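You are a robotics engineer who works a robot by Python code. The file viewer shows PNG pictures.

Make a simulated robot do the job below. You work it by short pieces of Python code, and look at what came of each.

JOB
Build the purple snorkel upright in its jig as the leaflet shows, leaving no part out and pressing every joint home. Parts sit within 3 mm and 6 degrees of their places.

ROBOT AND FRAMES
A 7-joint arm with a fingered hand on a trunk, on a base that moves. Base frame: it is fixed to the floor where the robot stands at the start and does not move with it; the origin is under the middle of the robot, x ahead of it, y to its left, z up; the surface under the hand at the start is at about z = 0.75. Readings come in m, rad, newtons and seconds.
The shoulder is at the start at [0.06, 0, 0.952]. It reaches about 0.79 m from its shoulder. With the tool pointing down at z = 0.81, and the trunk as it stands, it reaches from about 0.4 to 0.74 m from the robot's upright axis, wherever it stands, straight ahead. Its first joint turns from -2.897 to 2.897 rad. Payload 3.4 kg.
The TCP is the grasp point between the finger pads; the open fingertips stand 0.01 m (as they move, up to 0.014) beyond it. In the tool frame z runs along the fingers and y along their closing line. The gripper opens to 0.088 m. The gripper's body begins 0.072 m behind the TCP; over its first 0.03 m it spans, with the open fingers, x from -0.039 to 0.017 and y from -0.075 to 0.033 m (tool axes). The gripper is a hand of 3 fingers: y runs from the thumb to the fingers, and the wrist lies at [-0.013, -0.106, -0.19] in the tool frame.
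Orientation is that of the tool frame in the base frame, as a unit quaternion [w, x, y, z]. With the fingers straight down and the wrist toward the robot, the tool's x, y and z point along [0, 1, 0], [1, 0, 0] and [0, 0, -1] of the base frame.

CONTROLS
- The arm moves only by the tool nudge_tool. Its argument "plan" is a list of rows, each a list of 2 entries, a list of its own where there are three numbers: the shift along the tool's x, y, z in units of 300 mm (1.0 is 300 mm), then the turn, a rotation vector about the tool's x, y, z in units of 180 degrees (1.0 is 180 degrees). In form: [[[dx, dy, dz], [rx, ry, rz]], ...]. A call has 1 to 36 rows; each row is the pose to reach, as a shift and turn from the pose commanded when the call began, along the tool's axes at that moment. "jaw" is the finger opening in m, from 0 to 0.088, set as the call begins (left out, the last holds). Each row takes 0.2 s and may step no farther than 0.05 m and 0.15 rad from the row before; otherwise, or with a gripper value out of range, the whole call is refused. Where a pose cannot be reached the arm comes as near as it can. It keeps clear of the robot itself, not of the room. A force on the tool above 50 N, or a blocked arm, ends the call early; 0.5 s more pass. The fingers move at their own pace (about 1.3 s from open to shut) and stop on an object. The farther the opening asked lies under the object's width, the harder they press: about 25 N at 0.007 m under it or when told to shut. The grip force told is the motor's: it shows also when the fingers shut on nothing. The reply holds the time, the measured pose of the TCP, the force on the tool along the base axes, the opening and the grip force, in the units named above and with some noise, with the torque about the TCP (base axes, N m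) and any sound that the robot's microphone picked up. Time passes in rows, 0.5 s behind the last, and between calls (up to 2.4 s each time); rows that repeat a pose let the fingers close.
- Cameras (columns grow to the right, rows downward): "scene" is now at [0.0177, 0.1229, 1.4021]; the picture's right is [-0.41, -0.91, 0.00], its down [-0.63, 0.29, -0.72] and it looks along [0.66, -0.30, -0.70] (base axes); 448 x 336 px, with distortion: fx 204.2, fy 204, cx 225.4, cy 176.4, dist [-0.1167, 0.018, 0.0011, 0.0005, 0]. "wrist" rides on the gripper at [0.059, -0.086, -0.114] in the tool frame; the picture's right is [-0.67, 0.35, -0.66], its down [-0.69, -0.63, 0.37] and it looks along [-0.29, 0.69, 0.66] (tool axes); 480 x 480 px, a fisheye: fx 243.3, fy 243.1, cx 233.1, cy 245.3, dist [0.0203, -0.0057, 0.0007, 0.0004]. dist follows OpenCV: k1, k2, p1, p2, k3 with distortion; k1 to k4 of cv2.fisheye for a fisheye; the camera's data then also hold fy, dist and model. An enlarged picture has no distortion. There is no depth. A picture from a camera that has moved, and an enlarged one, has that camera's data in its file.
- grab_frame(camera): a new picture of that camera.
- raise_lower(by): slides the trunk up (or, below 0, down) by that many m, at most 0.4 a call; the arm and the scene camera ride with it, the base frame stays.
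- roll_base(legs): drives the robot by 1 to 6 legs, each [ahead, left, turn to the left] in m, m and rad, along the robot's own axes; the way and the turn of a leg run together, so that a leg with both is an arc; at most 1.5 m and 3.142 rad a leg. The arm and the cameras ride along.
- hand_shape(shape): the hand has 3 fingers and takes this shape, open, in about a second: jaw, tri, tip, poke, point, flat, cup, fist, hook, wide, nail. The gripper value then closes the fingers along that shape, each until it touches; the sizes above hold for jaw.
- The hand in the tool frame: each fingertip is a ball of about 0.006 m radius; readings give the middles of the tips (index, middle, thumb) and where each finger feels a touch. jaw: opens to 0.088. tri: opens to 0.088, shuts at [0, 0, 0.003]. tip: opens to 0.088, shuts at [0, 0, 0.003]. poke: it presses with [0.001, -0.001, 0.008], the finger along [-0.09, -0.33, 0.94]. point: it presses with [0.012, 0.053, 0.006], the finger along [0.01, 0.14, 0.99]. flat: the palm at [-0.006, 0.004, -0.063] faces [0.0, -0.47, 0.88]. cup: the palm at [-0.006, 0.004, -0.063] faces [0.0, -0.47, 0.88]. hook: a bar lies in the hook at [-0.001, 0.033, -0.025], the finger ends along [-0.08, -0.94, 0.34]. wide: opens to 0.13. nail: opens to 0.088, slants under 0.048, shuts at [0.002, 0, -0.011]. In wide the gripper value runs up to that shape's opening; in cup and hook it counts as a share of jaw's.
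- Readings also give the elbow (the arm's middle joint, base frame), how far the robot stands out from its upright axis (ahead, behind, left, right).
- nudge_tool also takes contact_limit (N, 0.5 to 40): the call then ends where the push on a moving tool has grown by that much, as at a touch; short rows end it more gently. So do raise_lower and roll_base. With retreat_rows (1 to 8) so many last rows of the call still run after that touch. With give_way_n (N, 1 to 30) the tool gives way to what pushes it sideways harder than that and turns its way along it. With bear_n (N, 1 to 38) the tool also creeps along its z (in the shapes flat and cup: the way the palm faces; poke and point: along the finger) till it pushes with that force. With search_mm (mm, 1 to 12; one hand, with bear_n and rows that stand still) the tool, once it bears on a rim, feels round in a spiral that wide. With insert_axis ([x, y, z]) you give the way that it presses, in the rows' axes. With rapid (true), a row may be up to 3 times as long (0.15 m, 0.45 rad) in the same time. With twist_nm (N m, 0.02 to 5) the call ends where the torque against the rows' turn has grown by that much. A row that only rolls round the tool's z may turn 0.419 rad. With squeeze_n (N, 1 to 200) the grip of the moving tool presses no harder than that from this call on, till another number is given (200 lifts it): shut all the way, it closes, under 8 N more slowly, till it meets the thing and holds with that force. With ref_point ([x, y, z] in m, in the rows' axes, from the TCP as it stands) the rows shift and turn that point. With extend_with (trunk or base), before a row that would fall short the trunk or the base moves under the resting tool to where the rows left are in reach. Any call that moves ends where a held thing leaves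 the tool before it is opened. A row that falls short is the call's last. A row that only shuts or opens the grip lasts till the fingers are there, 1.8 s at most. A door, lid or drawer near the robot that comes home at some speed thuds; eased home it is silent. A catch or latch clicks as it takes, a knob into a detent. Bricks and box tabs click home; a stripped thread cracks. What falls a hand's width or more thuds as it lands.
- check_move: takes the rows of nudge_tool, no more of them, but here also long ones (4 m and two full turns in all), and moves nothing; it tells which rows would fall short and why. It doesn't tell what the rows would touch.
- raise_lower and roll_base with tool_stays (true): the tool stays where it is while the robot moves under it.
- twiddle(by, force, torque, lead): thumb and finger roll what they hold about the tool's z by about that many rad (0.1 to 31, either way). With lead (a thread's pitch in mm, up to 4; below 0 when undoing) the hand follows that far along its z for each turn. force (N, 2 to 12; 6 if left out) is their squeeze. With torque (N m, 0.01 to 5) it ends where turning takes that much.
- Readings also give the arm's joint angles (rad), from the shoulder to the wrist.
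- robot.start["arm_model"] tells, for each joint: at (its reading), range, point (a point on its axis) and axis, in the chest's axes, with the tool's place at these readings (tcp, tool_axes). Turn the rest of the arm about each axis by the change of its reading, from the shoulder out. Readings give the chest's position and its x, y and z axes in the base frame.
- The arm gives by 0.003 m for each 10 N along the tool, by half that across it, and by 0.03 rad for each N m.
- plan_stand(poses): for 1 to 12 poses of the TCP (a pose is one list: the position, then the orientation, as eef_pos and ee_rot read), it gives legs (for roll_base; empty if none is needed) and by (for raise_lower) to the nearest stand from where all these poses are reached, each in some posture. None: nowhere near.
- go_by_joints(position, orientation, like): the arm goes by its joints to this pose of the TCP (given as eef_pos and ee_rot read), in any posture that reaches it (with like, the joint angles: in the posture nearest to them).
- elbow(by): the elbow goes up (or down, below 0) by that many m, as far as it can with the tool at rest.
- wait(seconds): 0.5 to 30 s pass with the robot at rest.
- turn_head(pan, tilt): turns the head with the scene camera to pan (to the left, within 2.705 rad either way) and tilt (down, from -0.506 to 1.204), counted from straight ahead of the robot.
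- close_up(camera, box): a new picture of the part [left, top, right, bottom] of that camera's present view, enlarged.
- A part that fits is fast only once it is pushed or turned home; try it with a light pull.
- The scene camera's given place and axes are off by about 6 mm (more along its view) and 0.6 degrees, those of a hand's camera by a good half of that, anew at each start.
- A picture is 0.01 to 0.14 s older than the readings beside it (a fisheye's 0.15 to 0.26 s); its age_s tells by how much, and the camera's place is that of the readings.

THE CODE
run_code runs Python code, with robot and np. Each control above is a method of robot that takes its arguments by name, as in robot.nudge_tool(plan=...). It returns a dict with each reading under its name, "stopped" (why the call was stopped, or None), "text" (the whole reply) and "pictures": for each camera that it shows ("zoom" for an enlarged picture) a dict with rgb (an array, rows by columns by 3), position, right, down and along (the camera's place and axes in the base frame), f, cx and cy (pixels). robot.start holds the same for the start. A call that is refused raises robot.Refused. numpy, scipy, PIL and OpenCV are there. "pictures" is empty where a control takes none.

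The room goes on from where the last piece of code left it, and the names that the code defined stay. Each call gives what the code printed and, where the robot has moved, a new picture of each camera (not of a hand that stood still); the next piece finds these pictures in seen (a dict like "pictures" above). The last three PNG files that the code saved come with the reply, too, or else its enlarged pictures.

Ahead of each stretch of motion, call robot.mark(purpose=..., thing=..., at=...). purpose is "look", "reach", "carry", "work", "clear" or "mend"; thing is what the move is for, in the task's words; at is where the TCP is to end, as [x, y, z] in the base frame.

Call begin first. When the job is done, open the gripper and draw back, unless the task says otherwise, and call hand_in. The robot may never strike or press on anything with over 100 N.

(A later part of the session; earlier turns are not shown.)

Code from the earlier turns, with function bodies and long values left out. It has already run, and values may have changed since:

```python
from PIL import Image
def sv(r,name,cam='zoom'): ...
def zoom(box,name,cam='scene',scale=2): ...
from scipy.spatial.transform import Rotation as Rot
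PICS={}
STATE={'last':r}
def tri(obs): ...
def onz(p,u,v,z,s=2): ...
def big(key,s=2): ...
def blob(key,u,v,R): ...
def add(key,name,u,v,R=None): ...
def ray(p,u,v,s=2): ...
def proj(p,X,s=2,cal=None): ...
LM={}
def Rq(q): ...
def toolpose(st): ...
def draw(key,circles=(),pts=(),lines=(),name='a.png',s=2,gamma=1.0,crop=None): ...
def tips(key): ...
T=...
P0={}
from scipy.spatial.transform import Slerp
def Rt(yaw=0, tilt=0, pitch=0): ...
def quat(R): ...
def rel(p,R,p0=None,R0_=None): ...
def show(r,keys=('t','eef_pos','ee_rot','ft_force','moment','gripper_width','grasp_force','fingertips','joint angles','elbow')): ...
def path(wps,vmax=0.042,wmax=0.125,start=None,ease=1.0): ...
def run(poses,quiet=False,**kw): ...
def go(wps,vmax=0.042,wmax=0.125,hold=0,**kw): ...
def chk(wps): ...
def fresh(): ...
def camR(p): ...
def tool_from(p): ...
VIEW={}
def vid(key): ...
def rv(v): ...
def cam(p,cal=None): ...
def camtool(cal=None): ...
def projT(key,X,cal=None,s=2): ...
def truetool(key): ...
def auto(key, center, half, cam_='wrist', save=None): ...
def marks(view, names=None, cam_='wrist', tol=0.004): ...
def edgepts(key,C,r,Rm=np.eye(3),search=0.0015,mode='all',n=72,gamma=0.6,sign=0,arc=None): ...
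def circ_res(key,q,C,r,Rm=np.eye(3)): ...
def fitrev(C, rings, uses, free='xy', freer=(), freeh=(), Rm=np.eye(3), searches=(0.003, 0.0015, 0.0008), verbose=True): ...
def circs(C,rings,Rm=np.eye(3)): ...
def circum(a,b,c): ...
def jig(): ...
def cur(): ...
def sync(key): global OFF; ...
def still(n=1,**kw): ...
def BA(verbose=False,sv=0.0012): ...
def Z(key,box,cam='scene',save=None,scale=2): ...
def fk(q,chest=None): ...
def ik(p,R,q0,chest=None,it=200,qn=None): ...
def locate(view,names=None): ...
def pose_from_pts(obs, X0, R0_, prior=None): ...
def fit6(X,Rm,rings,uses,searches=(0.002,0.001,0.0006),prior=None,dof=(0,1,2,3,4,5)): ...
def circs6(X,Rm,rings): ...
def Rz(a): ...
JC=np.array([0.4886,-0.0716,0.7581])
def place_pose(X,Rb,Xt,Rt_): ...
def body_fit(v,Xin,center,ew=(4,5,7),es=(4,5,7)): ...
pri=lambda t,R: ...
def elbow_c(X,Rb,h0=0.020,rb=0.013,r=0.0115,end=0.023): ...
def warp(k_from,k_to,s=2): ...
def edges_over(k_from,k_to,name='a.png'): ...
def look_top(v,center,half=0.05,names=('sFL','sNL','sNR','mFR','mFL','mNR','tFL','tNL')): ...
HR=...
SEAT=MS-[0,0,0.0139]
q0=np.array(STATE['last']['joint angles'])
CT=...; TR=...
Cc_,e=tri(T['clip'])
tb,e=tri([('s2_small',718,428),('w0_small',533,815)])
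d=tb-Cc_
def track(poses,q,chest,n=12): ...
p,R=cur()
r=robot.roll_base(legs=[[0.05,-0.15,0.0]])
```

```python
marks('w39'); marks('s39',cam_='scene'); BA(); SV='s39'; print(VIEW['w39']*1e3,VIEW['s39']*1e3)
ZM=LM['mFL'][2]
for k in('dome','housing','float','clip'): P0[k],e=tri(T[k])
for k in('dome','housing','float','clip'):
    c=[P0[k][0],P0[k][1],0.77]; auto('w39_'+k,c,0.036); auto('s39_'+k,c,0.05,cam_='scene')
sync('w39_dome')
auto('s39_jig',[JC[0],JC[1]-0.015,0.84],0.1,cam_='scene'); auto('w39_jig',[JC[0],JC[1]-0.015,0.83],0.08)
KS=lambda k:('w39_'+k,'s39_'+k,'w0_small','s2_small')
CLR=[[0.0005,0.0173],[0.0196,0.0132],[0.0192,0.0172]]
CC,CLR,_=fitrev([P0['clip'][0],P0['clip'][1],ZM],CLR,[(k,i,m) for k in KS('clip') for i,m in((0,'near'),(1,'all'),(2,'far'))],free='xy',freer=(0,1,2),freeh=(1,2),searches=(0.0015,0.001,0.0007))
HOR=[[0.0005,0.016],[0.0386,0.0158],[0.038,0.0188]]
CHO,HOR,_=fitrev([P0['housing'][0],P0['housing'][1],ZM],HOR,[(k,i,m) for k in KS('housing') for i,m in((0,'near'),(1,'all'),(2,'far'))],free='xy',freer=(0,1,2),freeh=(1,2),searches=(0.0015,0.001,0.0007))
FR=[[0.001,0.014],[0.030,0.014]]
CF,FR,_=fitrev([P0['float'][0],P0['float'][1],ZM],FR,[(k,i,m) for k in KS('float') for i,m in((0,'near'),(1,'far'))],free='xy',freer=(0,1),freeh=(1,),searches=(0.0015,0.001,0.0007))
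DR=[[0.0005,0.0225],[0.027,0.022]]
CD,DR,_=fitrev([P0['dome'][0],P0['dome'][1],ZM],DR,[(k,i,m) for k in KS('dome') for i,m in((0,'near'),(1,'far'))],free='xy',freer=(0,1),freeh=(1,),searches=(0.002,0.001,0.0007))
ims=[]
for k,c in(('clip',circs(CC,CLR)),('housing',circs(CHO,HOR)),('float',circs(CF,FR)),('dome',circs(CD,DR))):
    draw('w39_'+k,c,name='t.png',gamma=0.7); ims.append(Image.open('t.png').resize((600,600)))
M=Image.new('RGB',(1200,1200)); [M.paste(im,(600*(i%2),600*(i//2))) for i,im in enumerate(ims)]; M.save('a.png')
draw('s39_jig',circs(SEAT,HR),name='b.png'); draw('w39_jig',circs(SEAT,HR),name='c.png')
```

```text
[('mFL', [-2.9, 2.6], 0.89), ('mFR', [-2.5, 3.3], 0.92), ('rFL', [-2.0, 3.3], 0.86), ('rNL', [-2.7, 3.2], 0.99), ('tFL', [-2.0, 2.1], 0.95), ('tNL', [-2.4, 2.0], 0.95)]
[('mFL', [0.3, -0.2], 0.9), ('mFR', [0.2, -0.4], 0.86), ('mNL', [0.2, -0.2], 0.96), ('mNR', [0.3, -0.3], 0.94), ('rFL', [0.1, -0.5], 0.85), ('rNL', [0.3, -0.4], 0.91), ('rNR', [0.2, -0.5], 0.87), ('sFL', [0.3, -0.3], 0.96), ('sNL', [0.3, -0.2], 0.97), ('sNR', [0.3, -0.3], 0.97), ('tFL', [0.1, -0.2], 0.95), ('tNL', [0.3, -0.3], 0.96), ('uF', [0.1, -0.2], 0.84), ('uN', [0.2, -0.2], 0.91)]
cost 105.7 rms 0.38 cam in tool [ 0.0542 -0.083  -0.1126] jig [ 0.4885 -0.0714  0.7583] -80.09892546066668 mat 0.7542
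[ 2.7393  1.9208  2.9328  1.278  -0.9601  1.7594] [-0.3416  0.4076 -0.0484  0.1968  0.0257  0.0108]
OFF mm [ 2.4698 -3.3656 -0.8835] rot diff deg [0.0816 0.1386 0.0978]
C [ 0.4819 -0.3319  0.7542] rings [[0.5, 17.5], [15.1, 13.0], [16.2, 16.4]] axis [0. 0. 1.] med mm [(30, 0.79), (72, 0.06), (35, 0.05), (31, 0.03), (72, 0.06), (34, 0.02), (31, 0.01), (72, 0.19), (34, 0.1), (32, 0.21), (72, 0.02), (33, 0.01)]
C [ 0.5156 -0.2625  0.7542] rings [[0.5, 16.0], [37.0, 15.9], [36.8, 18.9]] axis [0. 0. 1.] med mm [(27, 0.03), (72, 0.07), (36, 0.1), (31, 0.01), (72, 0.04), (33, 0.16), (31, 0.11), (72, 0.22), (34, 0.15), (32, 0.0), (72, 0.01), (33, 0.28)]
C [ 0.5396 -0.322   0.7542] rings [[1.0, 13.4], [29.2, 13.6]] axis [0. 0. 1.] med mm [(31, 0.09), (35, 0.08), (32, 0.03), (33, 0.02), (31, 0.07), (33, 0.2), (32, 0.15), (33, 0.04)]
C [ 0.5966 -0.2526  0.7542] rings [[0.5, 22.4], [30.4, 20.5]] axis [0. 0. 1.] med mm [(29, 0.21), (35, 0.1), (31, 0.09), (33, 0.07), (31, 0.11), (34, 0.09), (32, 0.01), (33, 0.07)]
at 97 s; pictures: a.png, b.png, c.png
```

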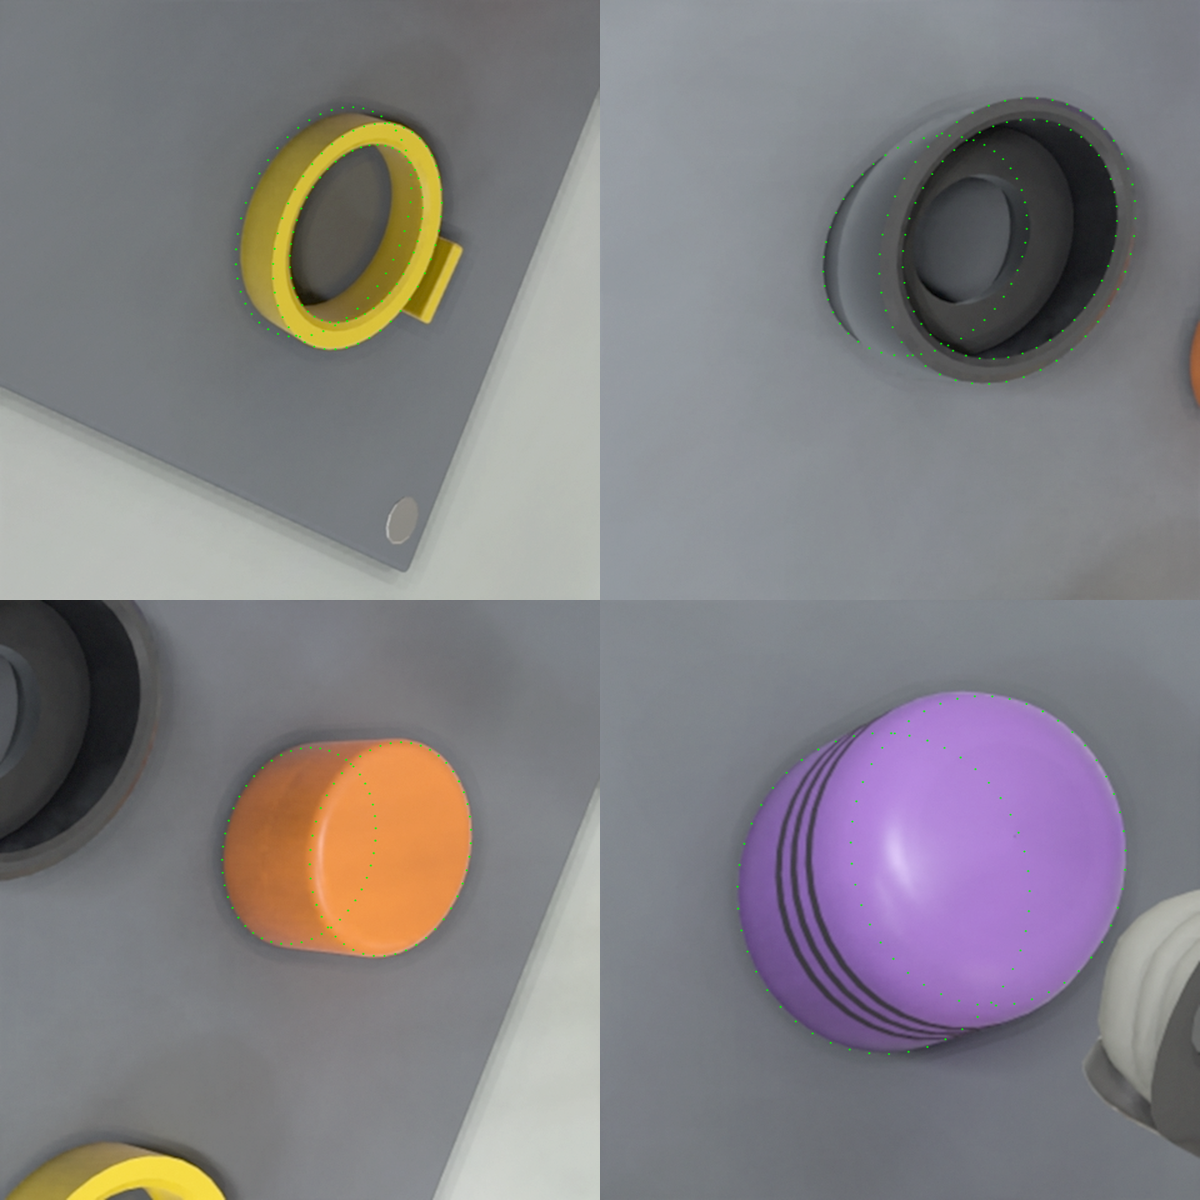

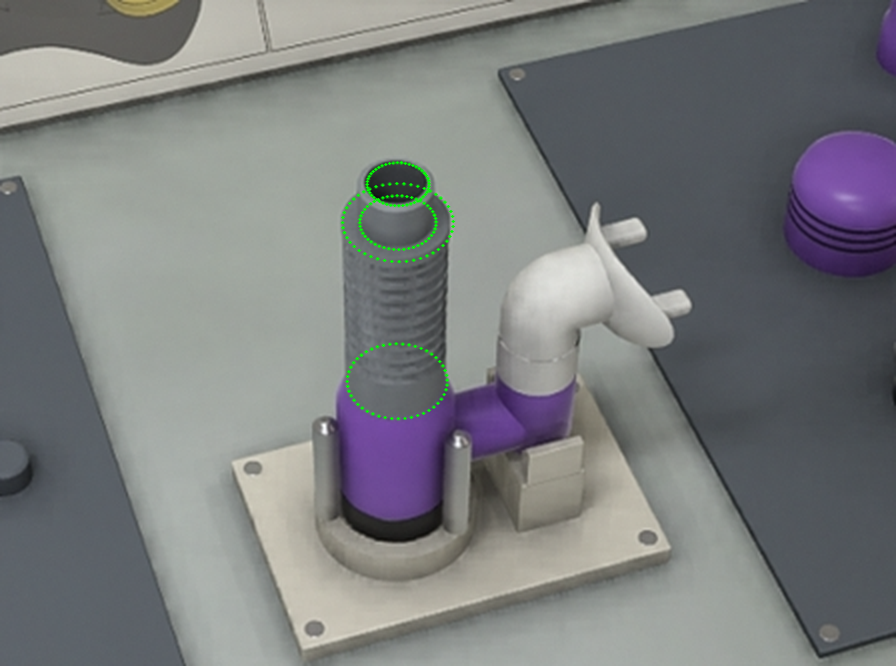

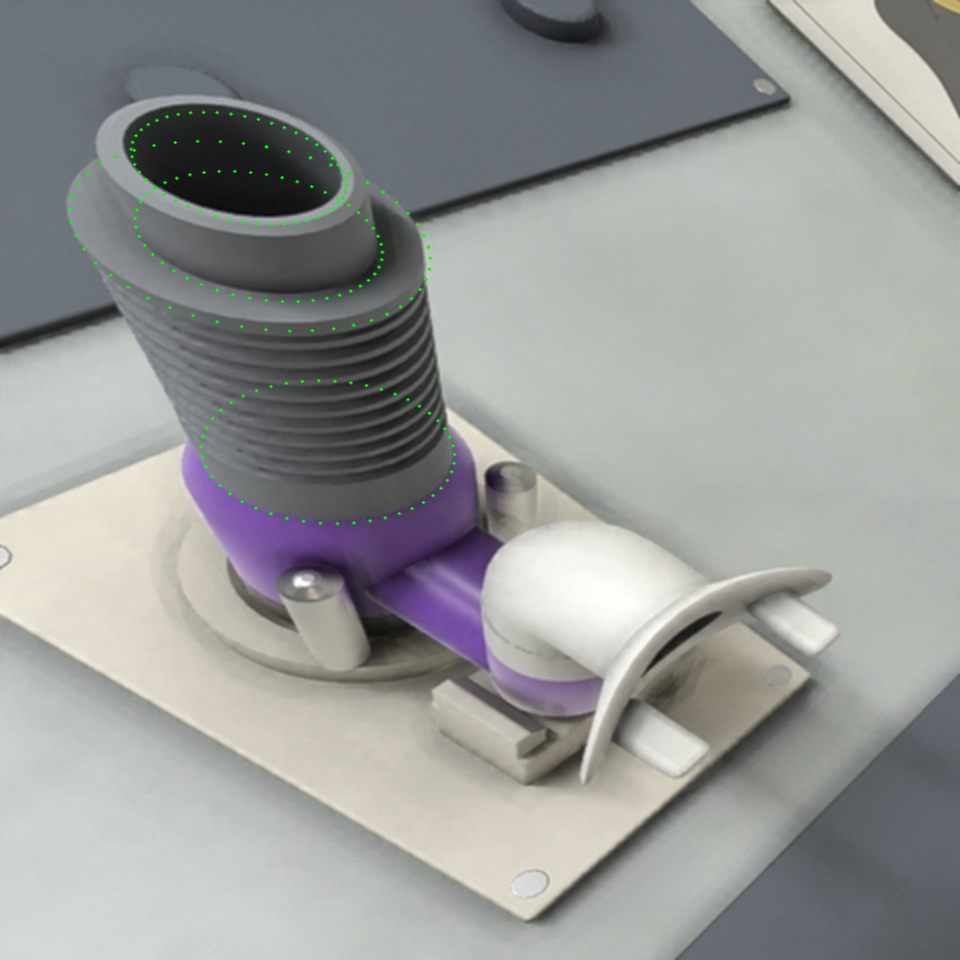

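```python
print((PICS['w39_dome']['pos_given']-PICS['w39_dome']['position'])*1e3, onz('s2_tube',362,298,0.752))
RT=Rt(-12,0); GT=CT+[0,0,0.137]-RT@[0.0005,-0.0008,0.003]
wp=[(GT+[-0.03,0.015,0.058],Rt(-8,0)),(GT+[0,0,0.04],RT)]
chk(wp)
r=go(wp,hold=2)
locate('w40',['rFL','rNL','rNR','tFL','tNL','qA','qB','sFR','sNR','mFR'])
print((PICS['w40_rFL']['pos_given']-PICS['w40_rFL']['position'])*1e3)
auto('w40_tube',CT+[0,0,0.10],0.075); auto('s40_tube',CT+[0,0,0.08],0.095,cam_='scene'); VIEW['s40']=VIEW[SV]
draw('w40_tube',circs(CT,TR),name='a.png'); draw('s40_tube',circs(CT,TR),name='b.png')
```

```text
[ 3.3071 -0.1753 -0.9144] [ 0.7628 -0.3312  0.752 ]
every row is in reach
fingertips at the last pose, as now bent (base frame): [[0.713, -0.308, 0.931], [0.682, -0.309, 0.975], [0.659, -0.297, 0.933]]
t: 99.6
eef_pos: [0.6883, -0.3041, 0.933]
ee_rot: [-0.001, 0.776, 0.631, 0.002]
ft_force: [-0.1, 0.0, -0.1]
mean force: [0.21, 0.06, 0.1]
moment: [0.0, -0.04, -0.01]
gripper_width: 0.043
grasp_force: 0.0
fingertips: [[0.0, 0.0274, 0.0039], [-0.0066, -0.0034, -0.04], [-0.0004, -0.0281, 0.0017]]
joint angles: [0.281, 0.67, -0.04, 0.791, 0.098, 1.038, -0.117]
elbow: [0.2913, -0.2034, 1.0541]
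joints allow a turn about the tool's z of: [0.698, -0.349]
rows 8 err mm [ 3.1833 -1.5436 -1.9202] deg [ 0.2332 -0.106   0.2322]
[('rFL', [-0.2, -1.1], 0.93), ('tFL', [-0.5, -1.7], 0.95), ('tNL', [-0.7, -1.8], 0.9)]
cost 106.3 rms 0.38 cam in tool [ 0.0543 -0.0831 -0.1127] jig [ 0.4883 -0.0714  0.7584] -80.11976092385245 mat 0.7543
OFF mm [ 0.3229  0.9488 -0.6044] rot diff deg [-0.1203  0.0911  0.0539]
[ 2.3339 -0.1435 -0.4216]
at 100 s; pictures: scene, wrist, a.png, b.png
```

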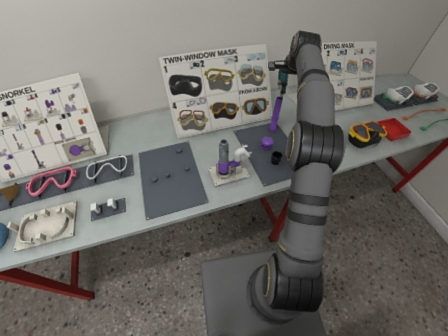

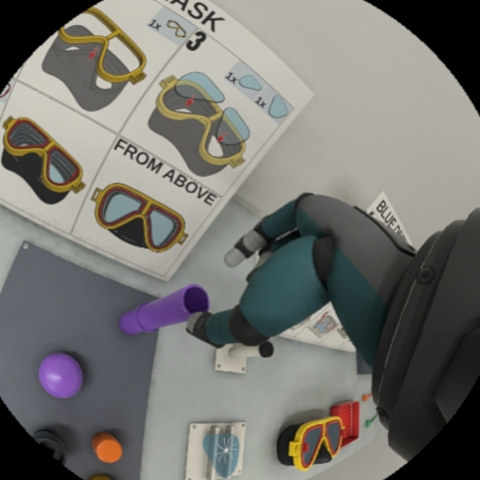

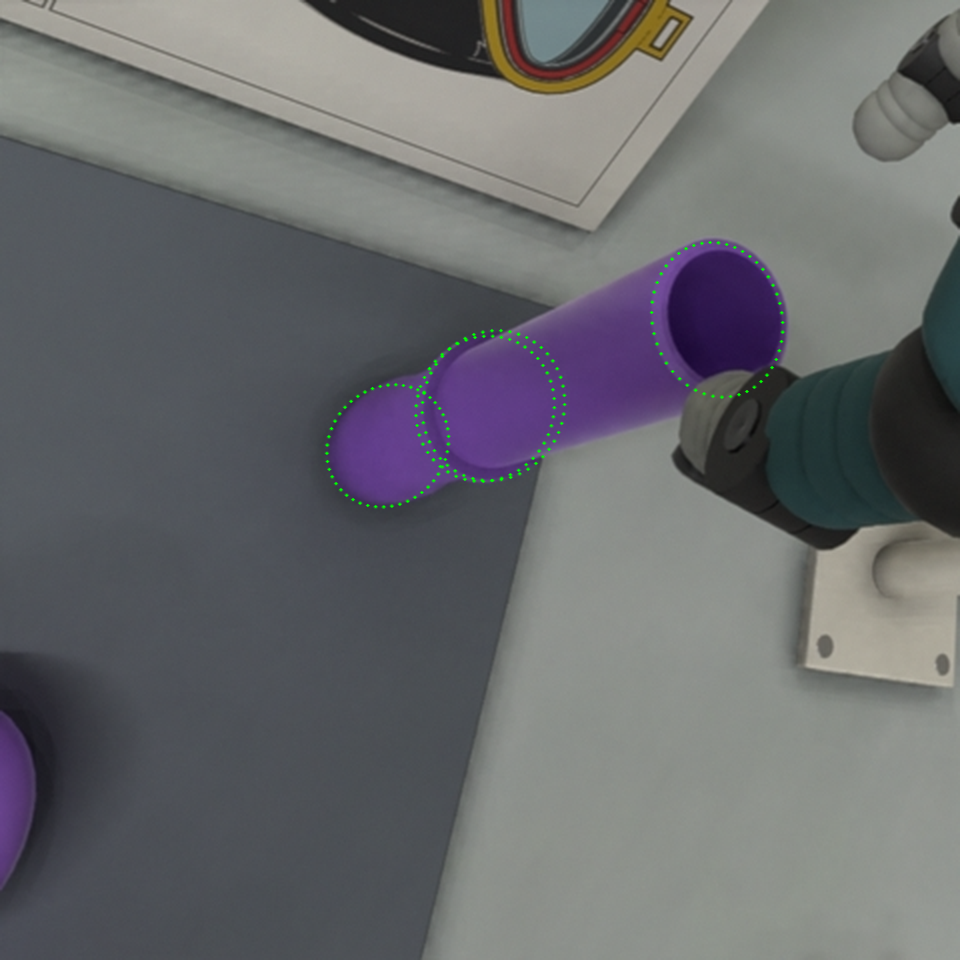

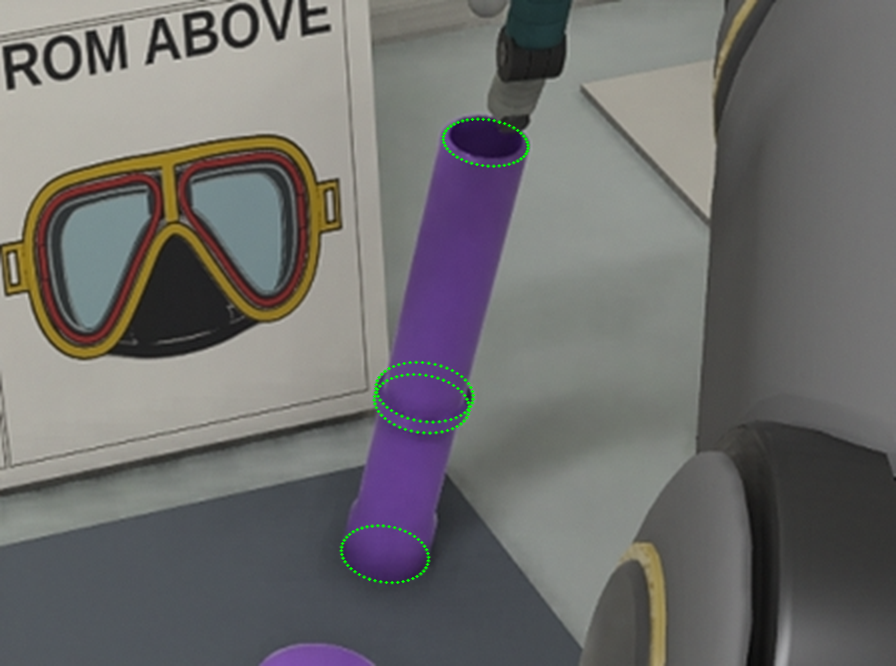

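```python
ZM=LM['mFL'][2]; CT[2]=ZM
TR=[[0.0005,0.0142],[0.0599,0.0146],[0.0642,0.0149],[0.1495,0.0100]]
CT,TR,_=fitrev(CT,TR,[('w40_tube',0,'near'),('w40_tube',3,'all'),('s40_tube',0,'near'),('s40_tube',3,'all'),('s2_tube',3,'all'),('w0_tip',3,'all'),('w38_tube',0,'near'),('w38_tube',1,'near'),('w38_tube',2,'near')],free='xy',freer=(3,),freeh=(3,),searches=(0.001,0.0007))
HT=TR[3][0]; GT=CT+[0,0,HT-0.012]-RT@[0.0005,-0.0008,0.003]
r=go([(GT+[0,0,0.018],RT),(GT,RT)],vmax=0.018,hold=2,jaw=0.04)
locate('w41',['rFL','tFL','tNL','qA','qB'])
auto('w41_tube',CT+[0,0,0.10],0.075); p,R=cur()
C3,_,_=fitrev(CT,TR,[('w41_tube',3,'all')],free='xy',searches=(0.002,0.001,0.0007))
kt=R.T@(C3+[0,0,HT-0.012]-p); print('pinch point in tool',kt)
draw('w41_tube',circs(C3,TR),pts=tips('w41_tube'),name='a.png')
```

```text
C [ 0.6867 -0.3052  0.7543] rings [[0.5, 14.2], [59.9, 14.6], [64.2, 14.9], [149.9, 10.3]] axis [0. 0. 1.] med mm [(29, 0.44), (71, 0.21), (32, 0.18), (72, 0.24), (72, 0.03), (72, 0.4), (32, 0.13), (32, 0.02), (32, 0.07)]
t: 100.8
eef_pos: [0.6844, -0.3058, 0.8978]
ee_rot: [0.002, 0.779, 0.627, -0.002]
ft_force: [-0.2, 1.3, -0.9]
mean force: [0.12, -0.1, -0.43]
moment: [0.01, 0.04, 0.0]
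gripper_width: 0.0388
grasp_force: 0.1
fingertips: [[-0.0001, 0.0259, 0.0041], [-0.0083, -0.0028, -0.0394], [0.0003, -0.0264, 0.0017]]
joint angles: [0.272, 0.616, -0.045, 0.995, 0.091, 0.888, -0.12]
elbow: [0.2826, -0.1995, 1.0649]
joints allow a turn about the tool's z of: [0.873, -0.698]
rows 6 err mm [-2.6385  0.9692  2.0302] deg [-0.3223  0.0339 -0.3403]
[('rFL', [-0.3, -1.1], 0.91), ('tFL', [-0.9, -1.4], 0.95)]
cost 107.3 rms 0.38 cam in tool [ 0.0544 -0.0832 -0.1129] jig [ 0.4882 -0.0714  0.7584] -80.1394812463016 mat 0.7544
OFF mm [ 0.5367  0.9583 -0.4692] rot diff deg [-0.0876  0.11    0.0913]
C [ 0.6868 -0.3054  0.7543] rings [[0.5, 14.2], [59.9, 14.6], [64.2, 14.9], [149.9, 10.3]] axis [0. 0. 1.] med mm [(72, 0.04)]
pinch point in tool [-0.0001  0.0019  0.0052]
at 101 s; pictures: scene, wrist, a.png
```

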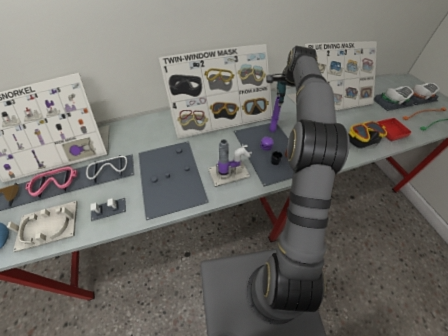

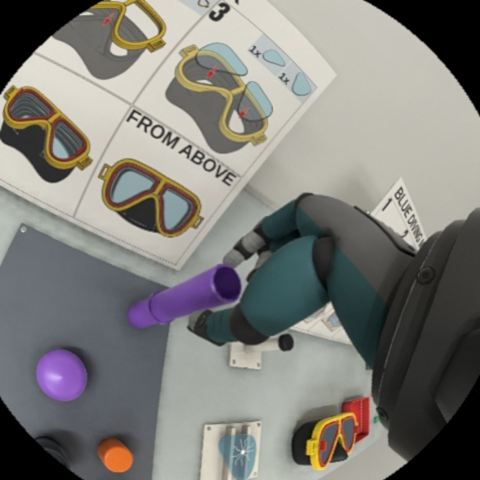

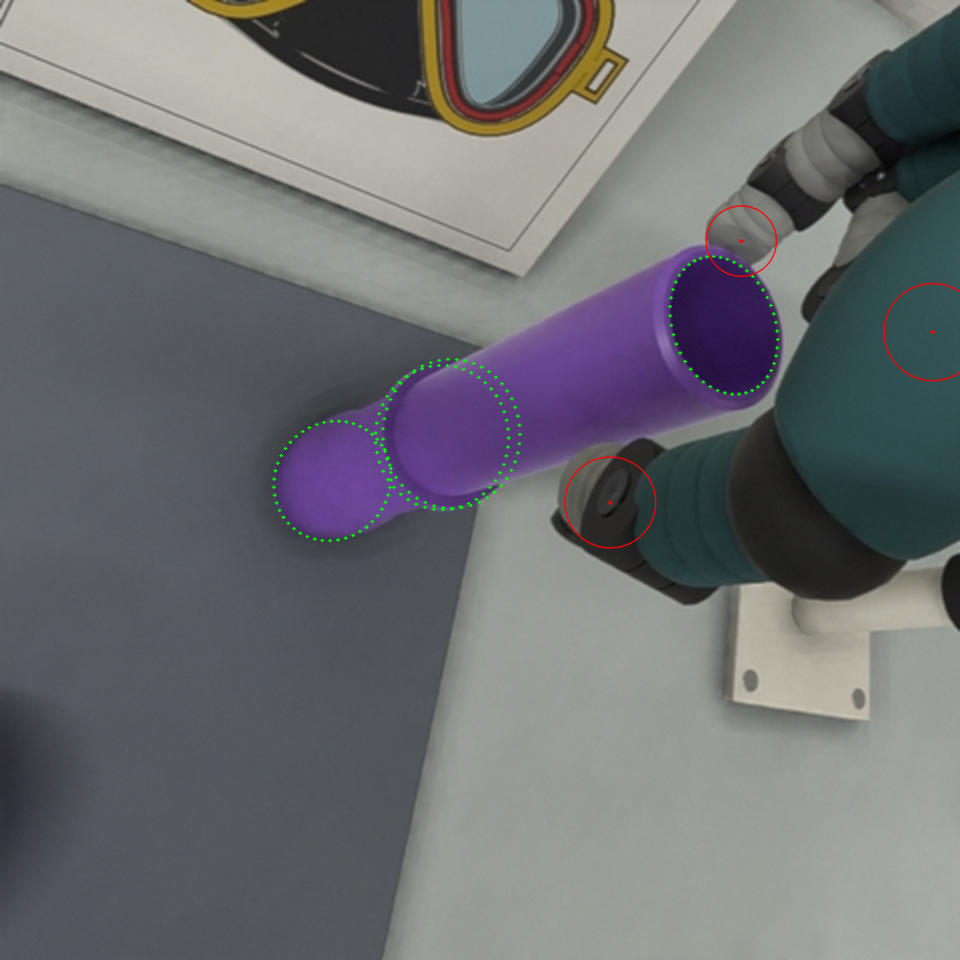

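```python
p,R=cur(); q=p+R@[-0.0004,0.003,0.0018]
r=run([(q,R)]*5,jaw=0.0,squeeze_n=12)
locate('w42',['rFL','tFL','tNL','qA','qB'])
auto('w42_tube',CT+[0,0,0.10],0.075); p,R=cur()
C3,_,Rh=fitrev(CT,TR,[('w42_tube',0,'near'),('w42_tube',3,'all')],free='xyt',searches=(0.0015,0.001,0.0007))
Tin=(R.T@(C3-p),R.T@Rh); print(Tin[0],R.T@(C3+Rh@[0,0,HT]-p))
draw('w42_tube',circs(C3,TR,Rh),name='a.png')
```

```text
t: 102.4
eef_pos: [0.6891, -0.3061, 0.8964]
ee_rot: [0.002, 0.779, 0.627, -0.002]
ft_force: [0.7, 0.3, -0.1]
mean force: [-0.22, -0.09, 0.1]
moment: [0.0, 0.02, -0.02]
gripper_width: 0.018
grasp_force: 12.2
fingertips: [[0.0, 0.0129, 0.0031], [-0.0072, -0.0025, -0.0446], [0.0005, -0.0192, 0.0023]]
touch: [[0.0017, 0.0105, 0.0032], -, [0.0009, -0.0149, 0.0014]]
joint angles: [0.274, 0.632, -0.045, 0.972, 0.091, 0.894, -0.12]
elbow: [0.2867, -0.2002, 1.0612]
joints allow a turn about the tool's z of: [0.873, -0.524]
rows 5 err mm [1.8559 0.742  0.3959] deg [0. 0. 0.]
[('rFL', [2.0, 0.2], 0.92), ('tFL', [1.6, -0.2], 0.95)]
cost 108.3 rms 0.37 cam in tool [ 0.0543 -0.0832 -0.1128] jig [ 0.4883 -0.0715  0.7583] -80.11744645137995 mat 0.7543
OFF mm [-1.4802 -0.052  -0.4382] rot diff deg [-0.0771  0.018   0.1027]
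C [ 0.6874 -0.3058  0.7543] rings [[0.5, 14.2], [59.9, 14.6], [64.2, 14.9], [149.9, 10.3]] axis [-0.007  0.009  1.   ] med mm [(29, 0.17), (72, 0.1)]
[ 0.0011 -0.0003  0.1417] [ 0.0013 -0.0016 -0.0082]
at 102 s; pictures: scene, wrist, a.png
```

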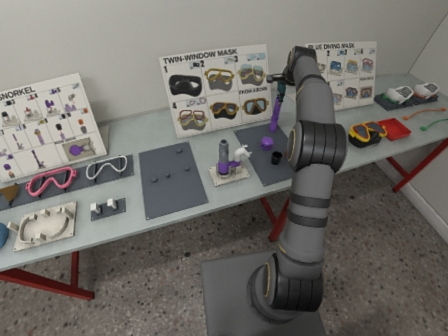

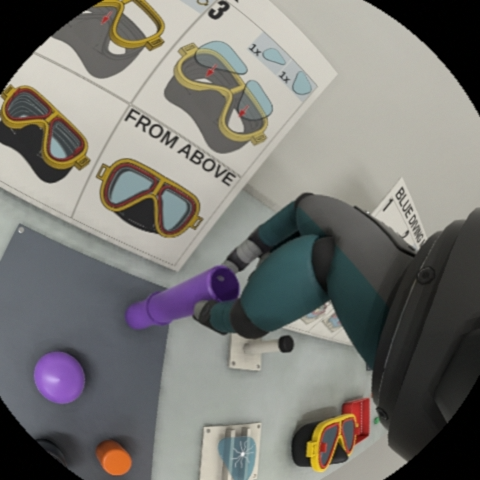

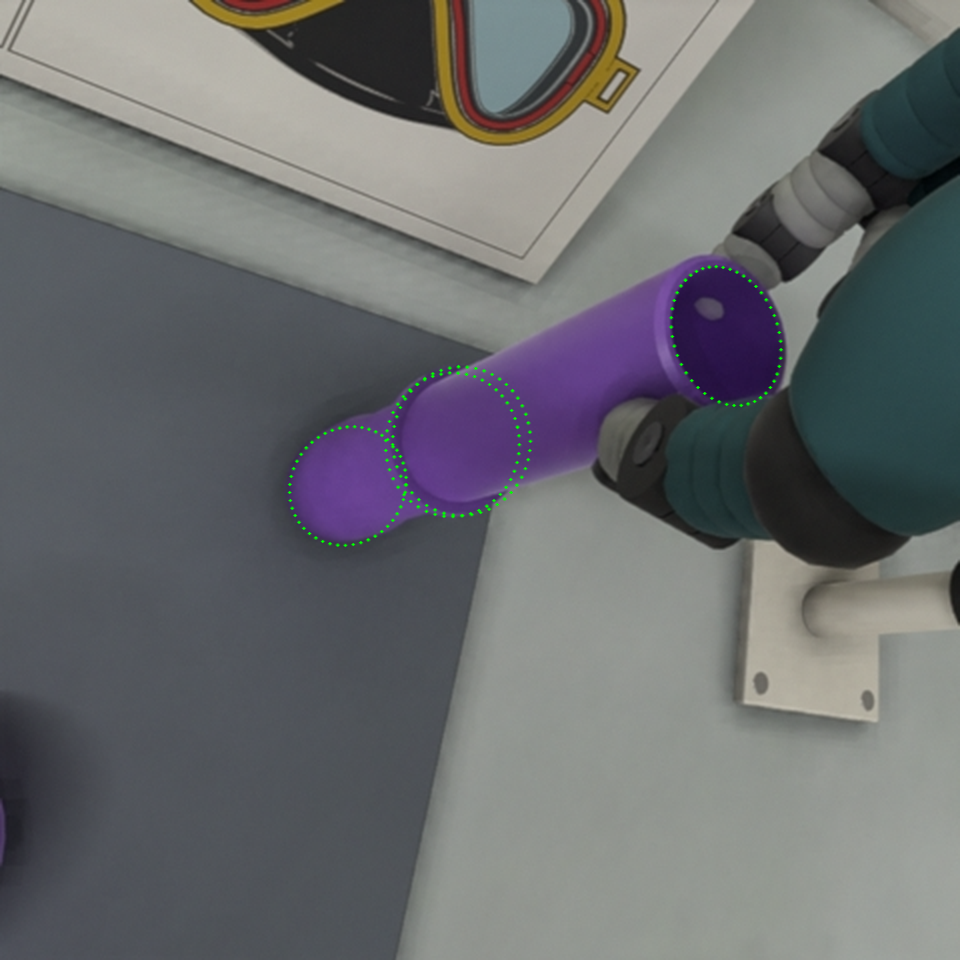

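```python
p,R=cur()
CHs,_,Rhs=fitrev(SEAT,HR,[('s39_jig',0,'near'),('s39_jig',1,'near'),('s39_jig',3,'all'),('w39_jig',0,'near'),('w39_jig',1,'near'),('w39_jig',2,'near'),('w39_jig',3,'all')],free='xyt',searches=(0.0015,0.001,0.0007))
HTOP=CHs+Rhs@[0,0,0.0796]; print(HTOP)
Rn=Rt(10,0); tg=HTOP+[0,0,0.010]-Rn@Tin[0]
robot.mark(purpose='carry',thing='purple tube',at=list(map(float,tg-[0,0,0.024])))
wp=[(p+[0,0,0.038],R),([0.635,-0.245,1.015],Rt(-6,0)),(tg+[0.035,-0.04,0.016],Rt(7,0)),(tg+[0.001,0.001,0],Rn)]
chk(wp)
r=go(wp,hold=2,vmax=0.036)
look_top('43',HTOP+[0,0,0.065],0.095,names=('sFL','sNL','sNR','mFR','mFL','mNR','tFL','tNL','rNL','rNR'))
Image.fromarray(big('w43_held')).save('a.png'); Image.fromarray(big('s43_held')).save('b.png')
```

```text
C [ 0.4882 -0.0712  0.824 ] rings [[0.5, 14.9], [65.6, 15.2], [65.5, 10.4], [79.6, 8.3]] axis [0.004 0.009 1.   ] med mm [(32, 0.01), (27, 0.54), (72, 0.54), (29, 0.01), (29, 0.13), (31, 0.08), (72, 0.09)]
[ 0.4886 -0.0705  0.9036]
every row is in reach
fingertips at the last pose, as now bent (base frame): [[0.503, -0.07, 1.053], [0.488, -0.08, 1.1], [0.471, -0.075, 1.054]]
t: 106.3
eef_pos: [0.4899, -0.0727, 1.0557]
ee_rot: [-0.003, 0.644, 0.765, -0.001]
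ft_force: [-0.4, 0.6, -0.6]
mean force: [-0.09, -0.29, -0.41]
moment: [-0.03, -0.02, 0.02]
gripper_width: 0.0156
grasp_force: 11.6
fingertips: [[-0.0005, 0.0128, 0.0037], [-0.0076, -0.0019, -0.0495], [0.0022, -0.0181, 0.003]]
touch: [[0.0019, 0.0103, 0.0042], -, [0.0024, -0.0131, 0.0029]]
joint angles: [0.021, -0.166, 0.152, 1.48, 0.052, 1.185, -0.037]
elbow: [0.0982, -0.1468, 1.1339]
joints allow a turn about the tool's z of: [1.396, -1.571]
rows 15 err mm [-1.6425 -2.2556  0.0391] deg [ 0.1332  0.337  -0.1834]
[('sFL', [0.4, -0.7], 0.96), ('sNL', [0.3, -0.8], 0.82), ('sNR', [0.2, -1.0], 0.98), ('mFR', [0.4, -0.8], 0.94), ('mFL', [0.5, -0.5], 0.94), ('mNR', [0.1, -0.7], 0.99), ('tNL', [0.2, -1.2], 0.96), ('rNR', [0.0, -1.2], 0.84)]
cost 109.8 rms 0.37 cam in tool [ 0.0543 -0.0832 -0.1128] jig [ 0.4883 -0.0715  0.7583] -80.11741942497692 mat 0.7542
OFF mm [-0.2329  0.7286 -0.4598] rot diff deg [-0.0251  0.0206  0.1576]
at 106 s; pictures: scene, wrist, a.png, b.png
```

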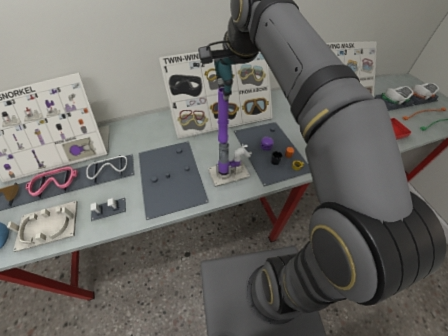

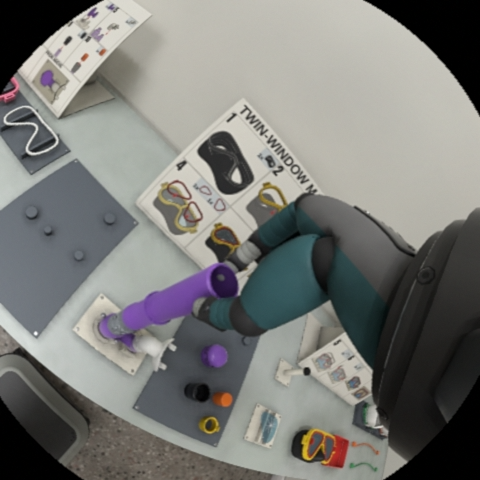

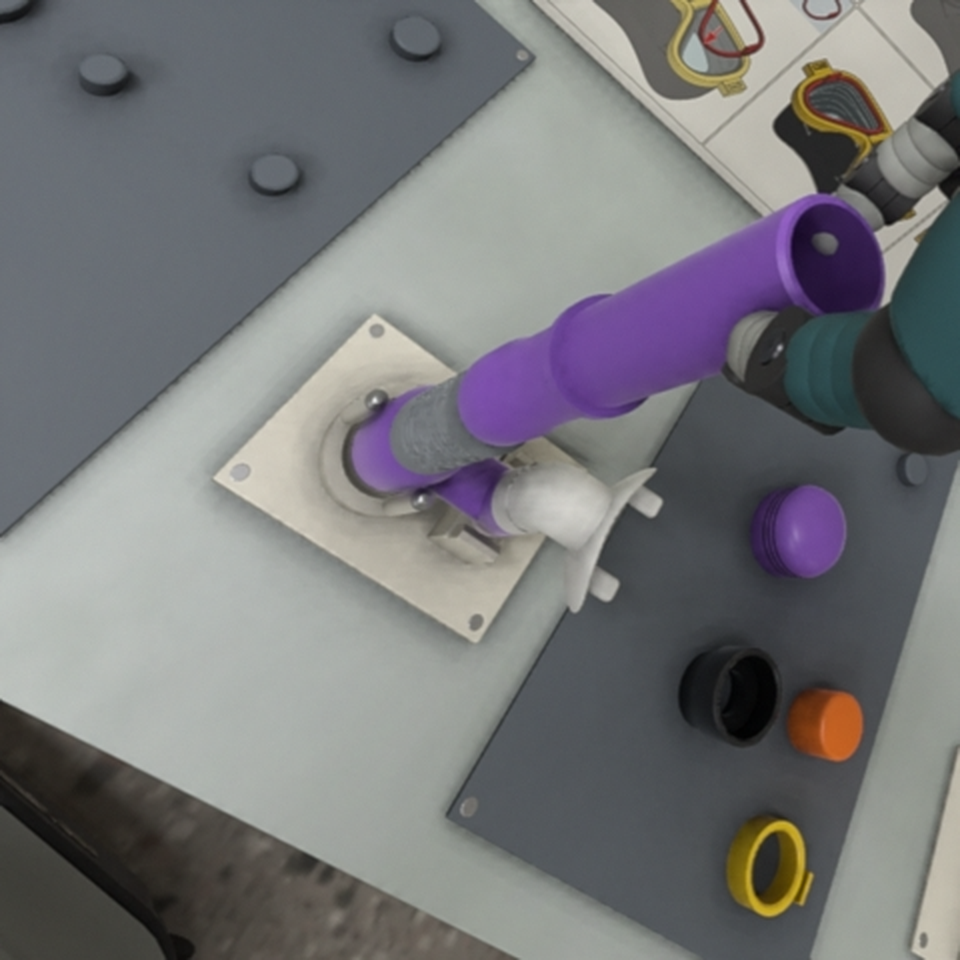

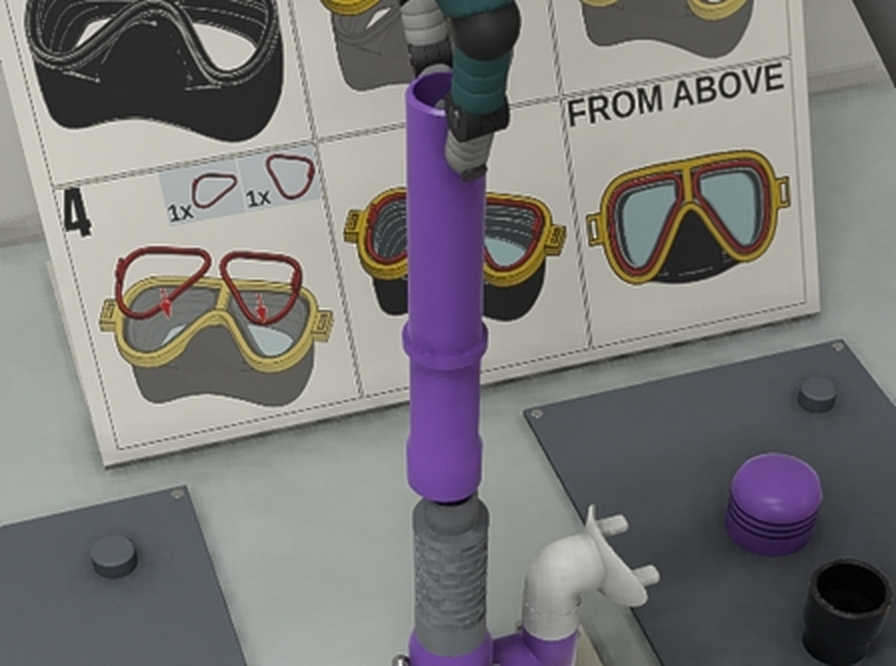

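```python
TR[0]=[0.0005,0.0137]
def tube_fit(v,Tin):
    p,R=cur(); C0=p+R@Tin[0]
    auto(f'w{v}_foot',HTOP+[0,0,0.01],0.04); auto(f's{v}_foot',HTOP+[0,0,0.01],0.045,cam_='scene')
    Ct,g,Rt_=fitrev(C0,TR,[(f'w{v}_foot',0,'near'),(f's{v}_foot',0,'near'),(f'w{v}_held',1,'near'),(f's{v}_held',1,'near'),(f'w{v}_held',3,'all',dict(arc=(-40,170))),(f's{v}_held',3,'all',dict(arc=(20,170)))],free='xyzt',Rm=R@Tin[1],searches=(0.003,0.002,0.001,0.0007),freer=(0,))
    print('top in tool',R.T@(Ct+Rt_@[0,0,HT]-p))
    return Ct,Rt_
Ct,Rt_=tube_fit('43',Tin)
Ch2,_,_=fitrev(CHs,HR,[('s43_foot',1,'near'),('s43_foot',2,'near'),('s43_foot',3,'near'),('w39_jig',3,'all')],free='xy',Rm=Rhs,searches=(0.001,0.0007))
HTOP=Ch2+Rhs@[0,0,0.0796]; print('hose top',HTOP,'offset',HTOP-Ct)
draw('w43_foot',circs(Ct,TR,Rt_)+circs(Ch2,HR,Rhs),name='a.png'); draw('s43_foot',circs(Ct,TR,Rt_)+circs(Ch2,HR,Rhs),name='b.png'); draw('s43_held',circs(Ct,TR,Rt_),name='c.png')
```

```text
C [ 0.4852 -0.0681  0.9145] rings [[0.5, 14.3], [59.9, 14.6], [64.2, 14.9], [149.9, 10.3]] axis [ 0.019 -0.01   1.   ] med mm [(29, 0.07), (32, 0.16), (21, 0.37), (32, 0.2), (43, 0.08), (31, 0.19)]
top in tool [ 0.0026 -0.0013 -0.0091]
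C [ 0.4883 -0.0712  0.824 ] rings [[0.5, 14.9], [65.6, 15.2], [65.5, 10.4], [79.6, 8.3]] axis [0.004 0.009 1.   ] med mm [(22, 0.37), (32, 0.41), (30, 0.3), (72, 0.1)]
hose top [ 0.4886 -0.0706  0.9036] offset [ 0.0034 -0.0025 -0.0109]
at 106 s; pictures: a.png, b.png, c.png
```

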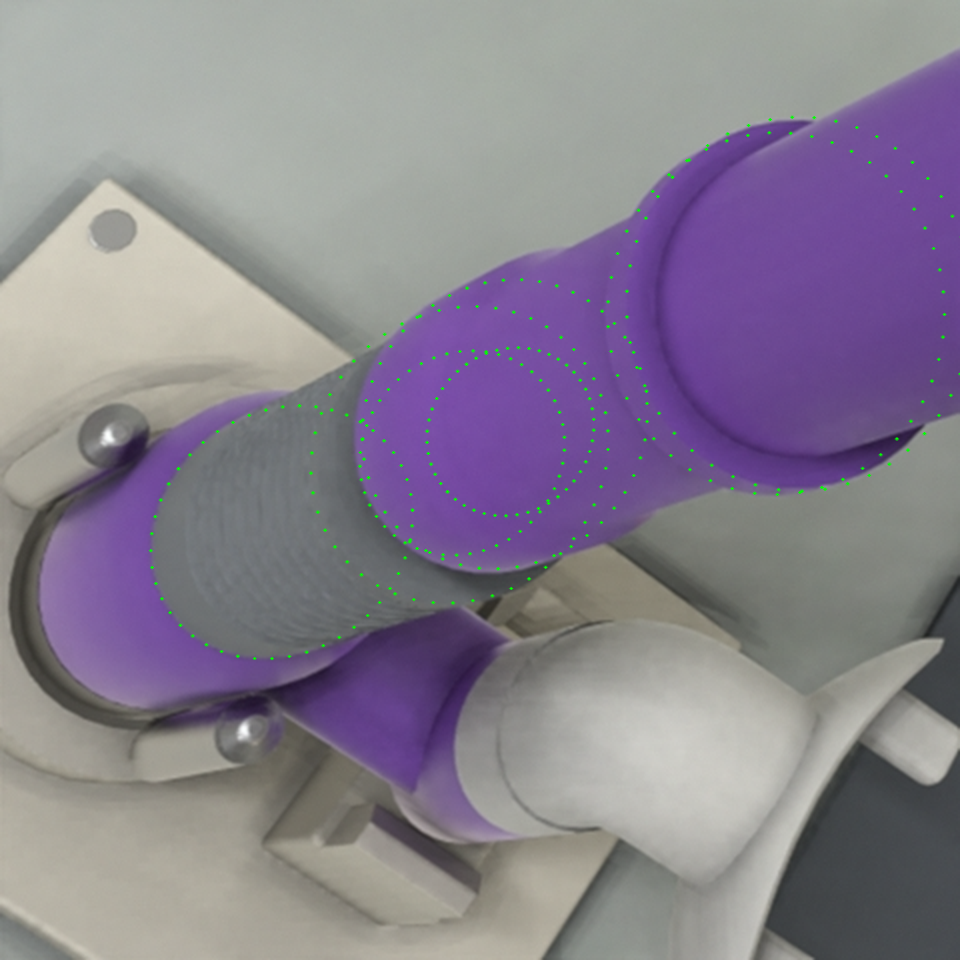

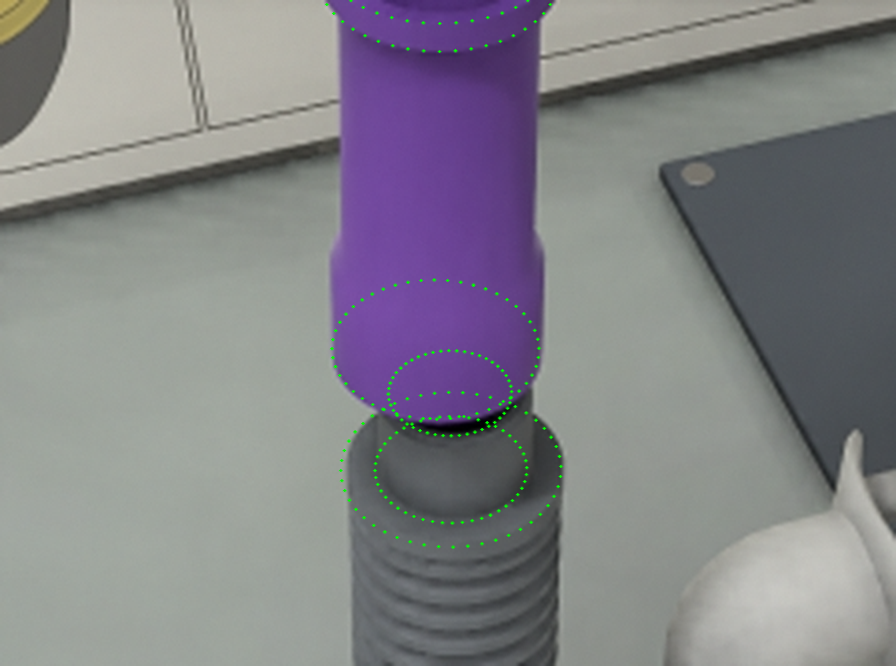

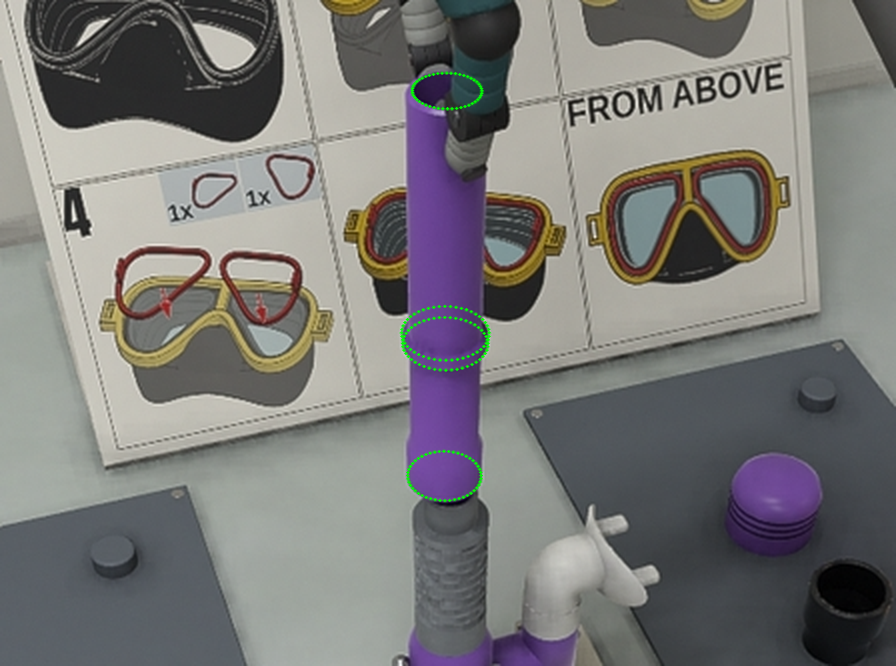

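```python
HTOP=np.array([0.4886,-0.0709,0.9036]); TSEAT=HTOP-[0,0,0.0141]
p,R=cur(); Tin=(R.T@(Ct-p),R.T@Rt_)
p1,Rn=place_pose(Ct,Rt_,[HTOP[0],HTOP[1],Ct[2]-0.004],Rt_@np.eye(3)); 
ax=np.cross(Rt_[:,2],[0,0,1]); Rc=rv(ax); Rn=Rc@R; p1=np.array([HTOP[0],HTOP[1],Ct[2]-0.004])+Rc@(p-Ct)
ps=[(p1+[0,0,z],Rn) for z in (0,-0.003,-0.006,-0.009,-0.012,-0.015,-0.017,-0.017)]
r=run(ps,contact_limit=4)
look_top('44',HTOP+[0,0,0.06],0.095); p,R=cur(); print('foot - seat',p+R@Tin[0]-TSEAT)
auto('w44_foot',HTOP,0.04); auto('s44_foot',HTOP,0.045,cam_='scene')
draw('w44_foot',circs(TSEAT,TR),name='a.png'); draw('s44_foot',circs(TSEAT,TR),name='b.png'); draw('s44_held',circs(TSEAT,TR),name='c.png')
```

```text
t: 108.2
eef_pos: [0.4909, -0.0735, 1.0409]
ee_rot: [0.009, 0.642, 0.766, 0.001]
ft_force: [-0.3, 0.0, 0.1]
moment: [0.0, -0.01, 0.02]
gripper_width: 0.016
grasp_force: 11.8
fingertips: [[-0.0005, 0.0128, 0.0037], [-0.0076, -0.0019, -0.0495], [0.0007, -0.0185, 0.0022]]
touch: [[0.0009, 0.01, 0.0041], -, [0.0028, -0.0138, 0.0019]]
joint angles: [0.019, -0.197, 0.152, 1.562, 0.045, 1.117, -0.044]
elbow: [0.0944, -0.1444, 1.1341]
joints allow a turn about the tool's z of: [1.571, -1.571]
stopped in row 7: the force on the tool changed by as much as was asked; the commanded pose now lies on the row's line, as far along as the tool got
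rows 8 err mm [0.2599 0.5632 6.1082] deg [-0.1258 -0.1137  0.2493]
[('sFL', [-0.4, 0.1], 0.96), ('sNL', [-0.3, -0.0], 0.84), ('sNR', [-0.3, 0.0], 0.97), ('mFR', [-0.7, 0.2], 0.94), ('mFL', [-0.8, 0.1], 0.94), ('mNR', [-0.5, -0.1], 0.99), ('tFL', [-0.1, 0.6], 0.96), ('tNL', [0.0, 0.4], 0.96)]
cost 111.3 rms 0.37 cam in tool [ 0.0543 -0.0832 -0.1128] jig [ 0.4883 -0.0715  0.7583] -80.11655113583524 mat 0.7542
OFF mm [0.2171 0.0509 0.1883] rot diff deg [-0.0645  0.1231  0.0854]
foot - seat [ 0.001  -0.0004  0.0107]
at 108 s; pictures: scene, wrist, a.png, b.png, c.png
```

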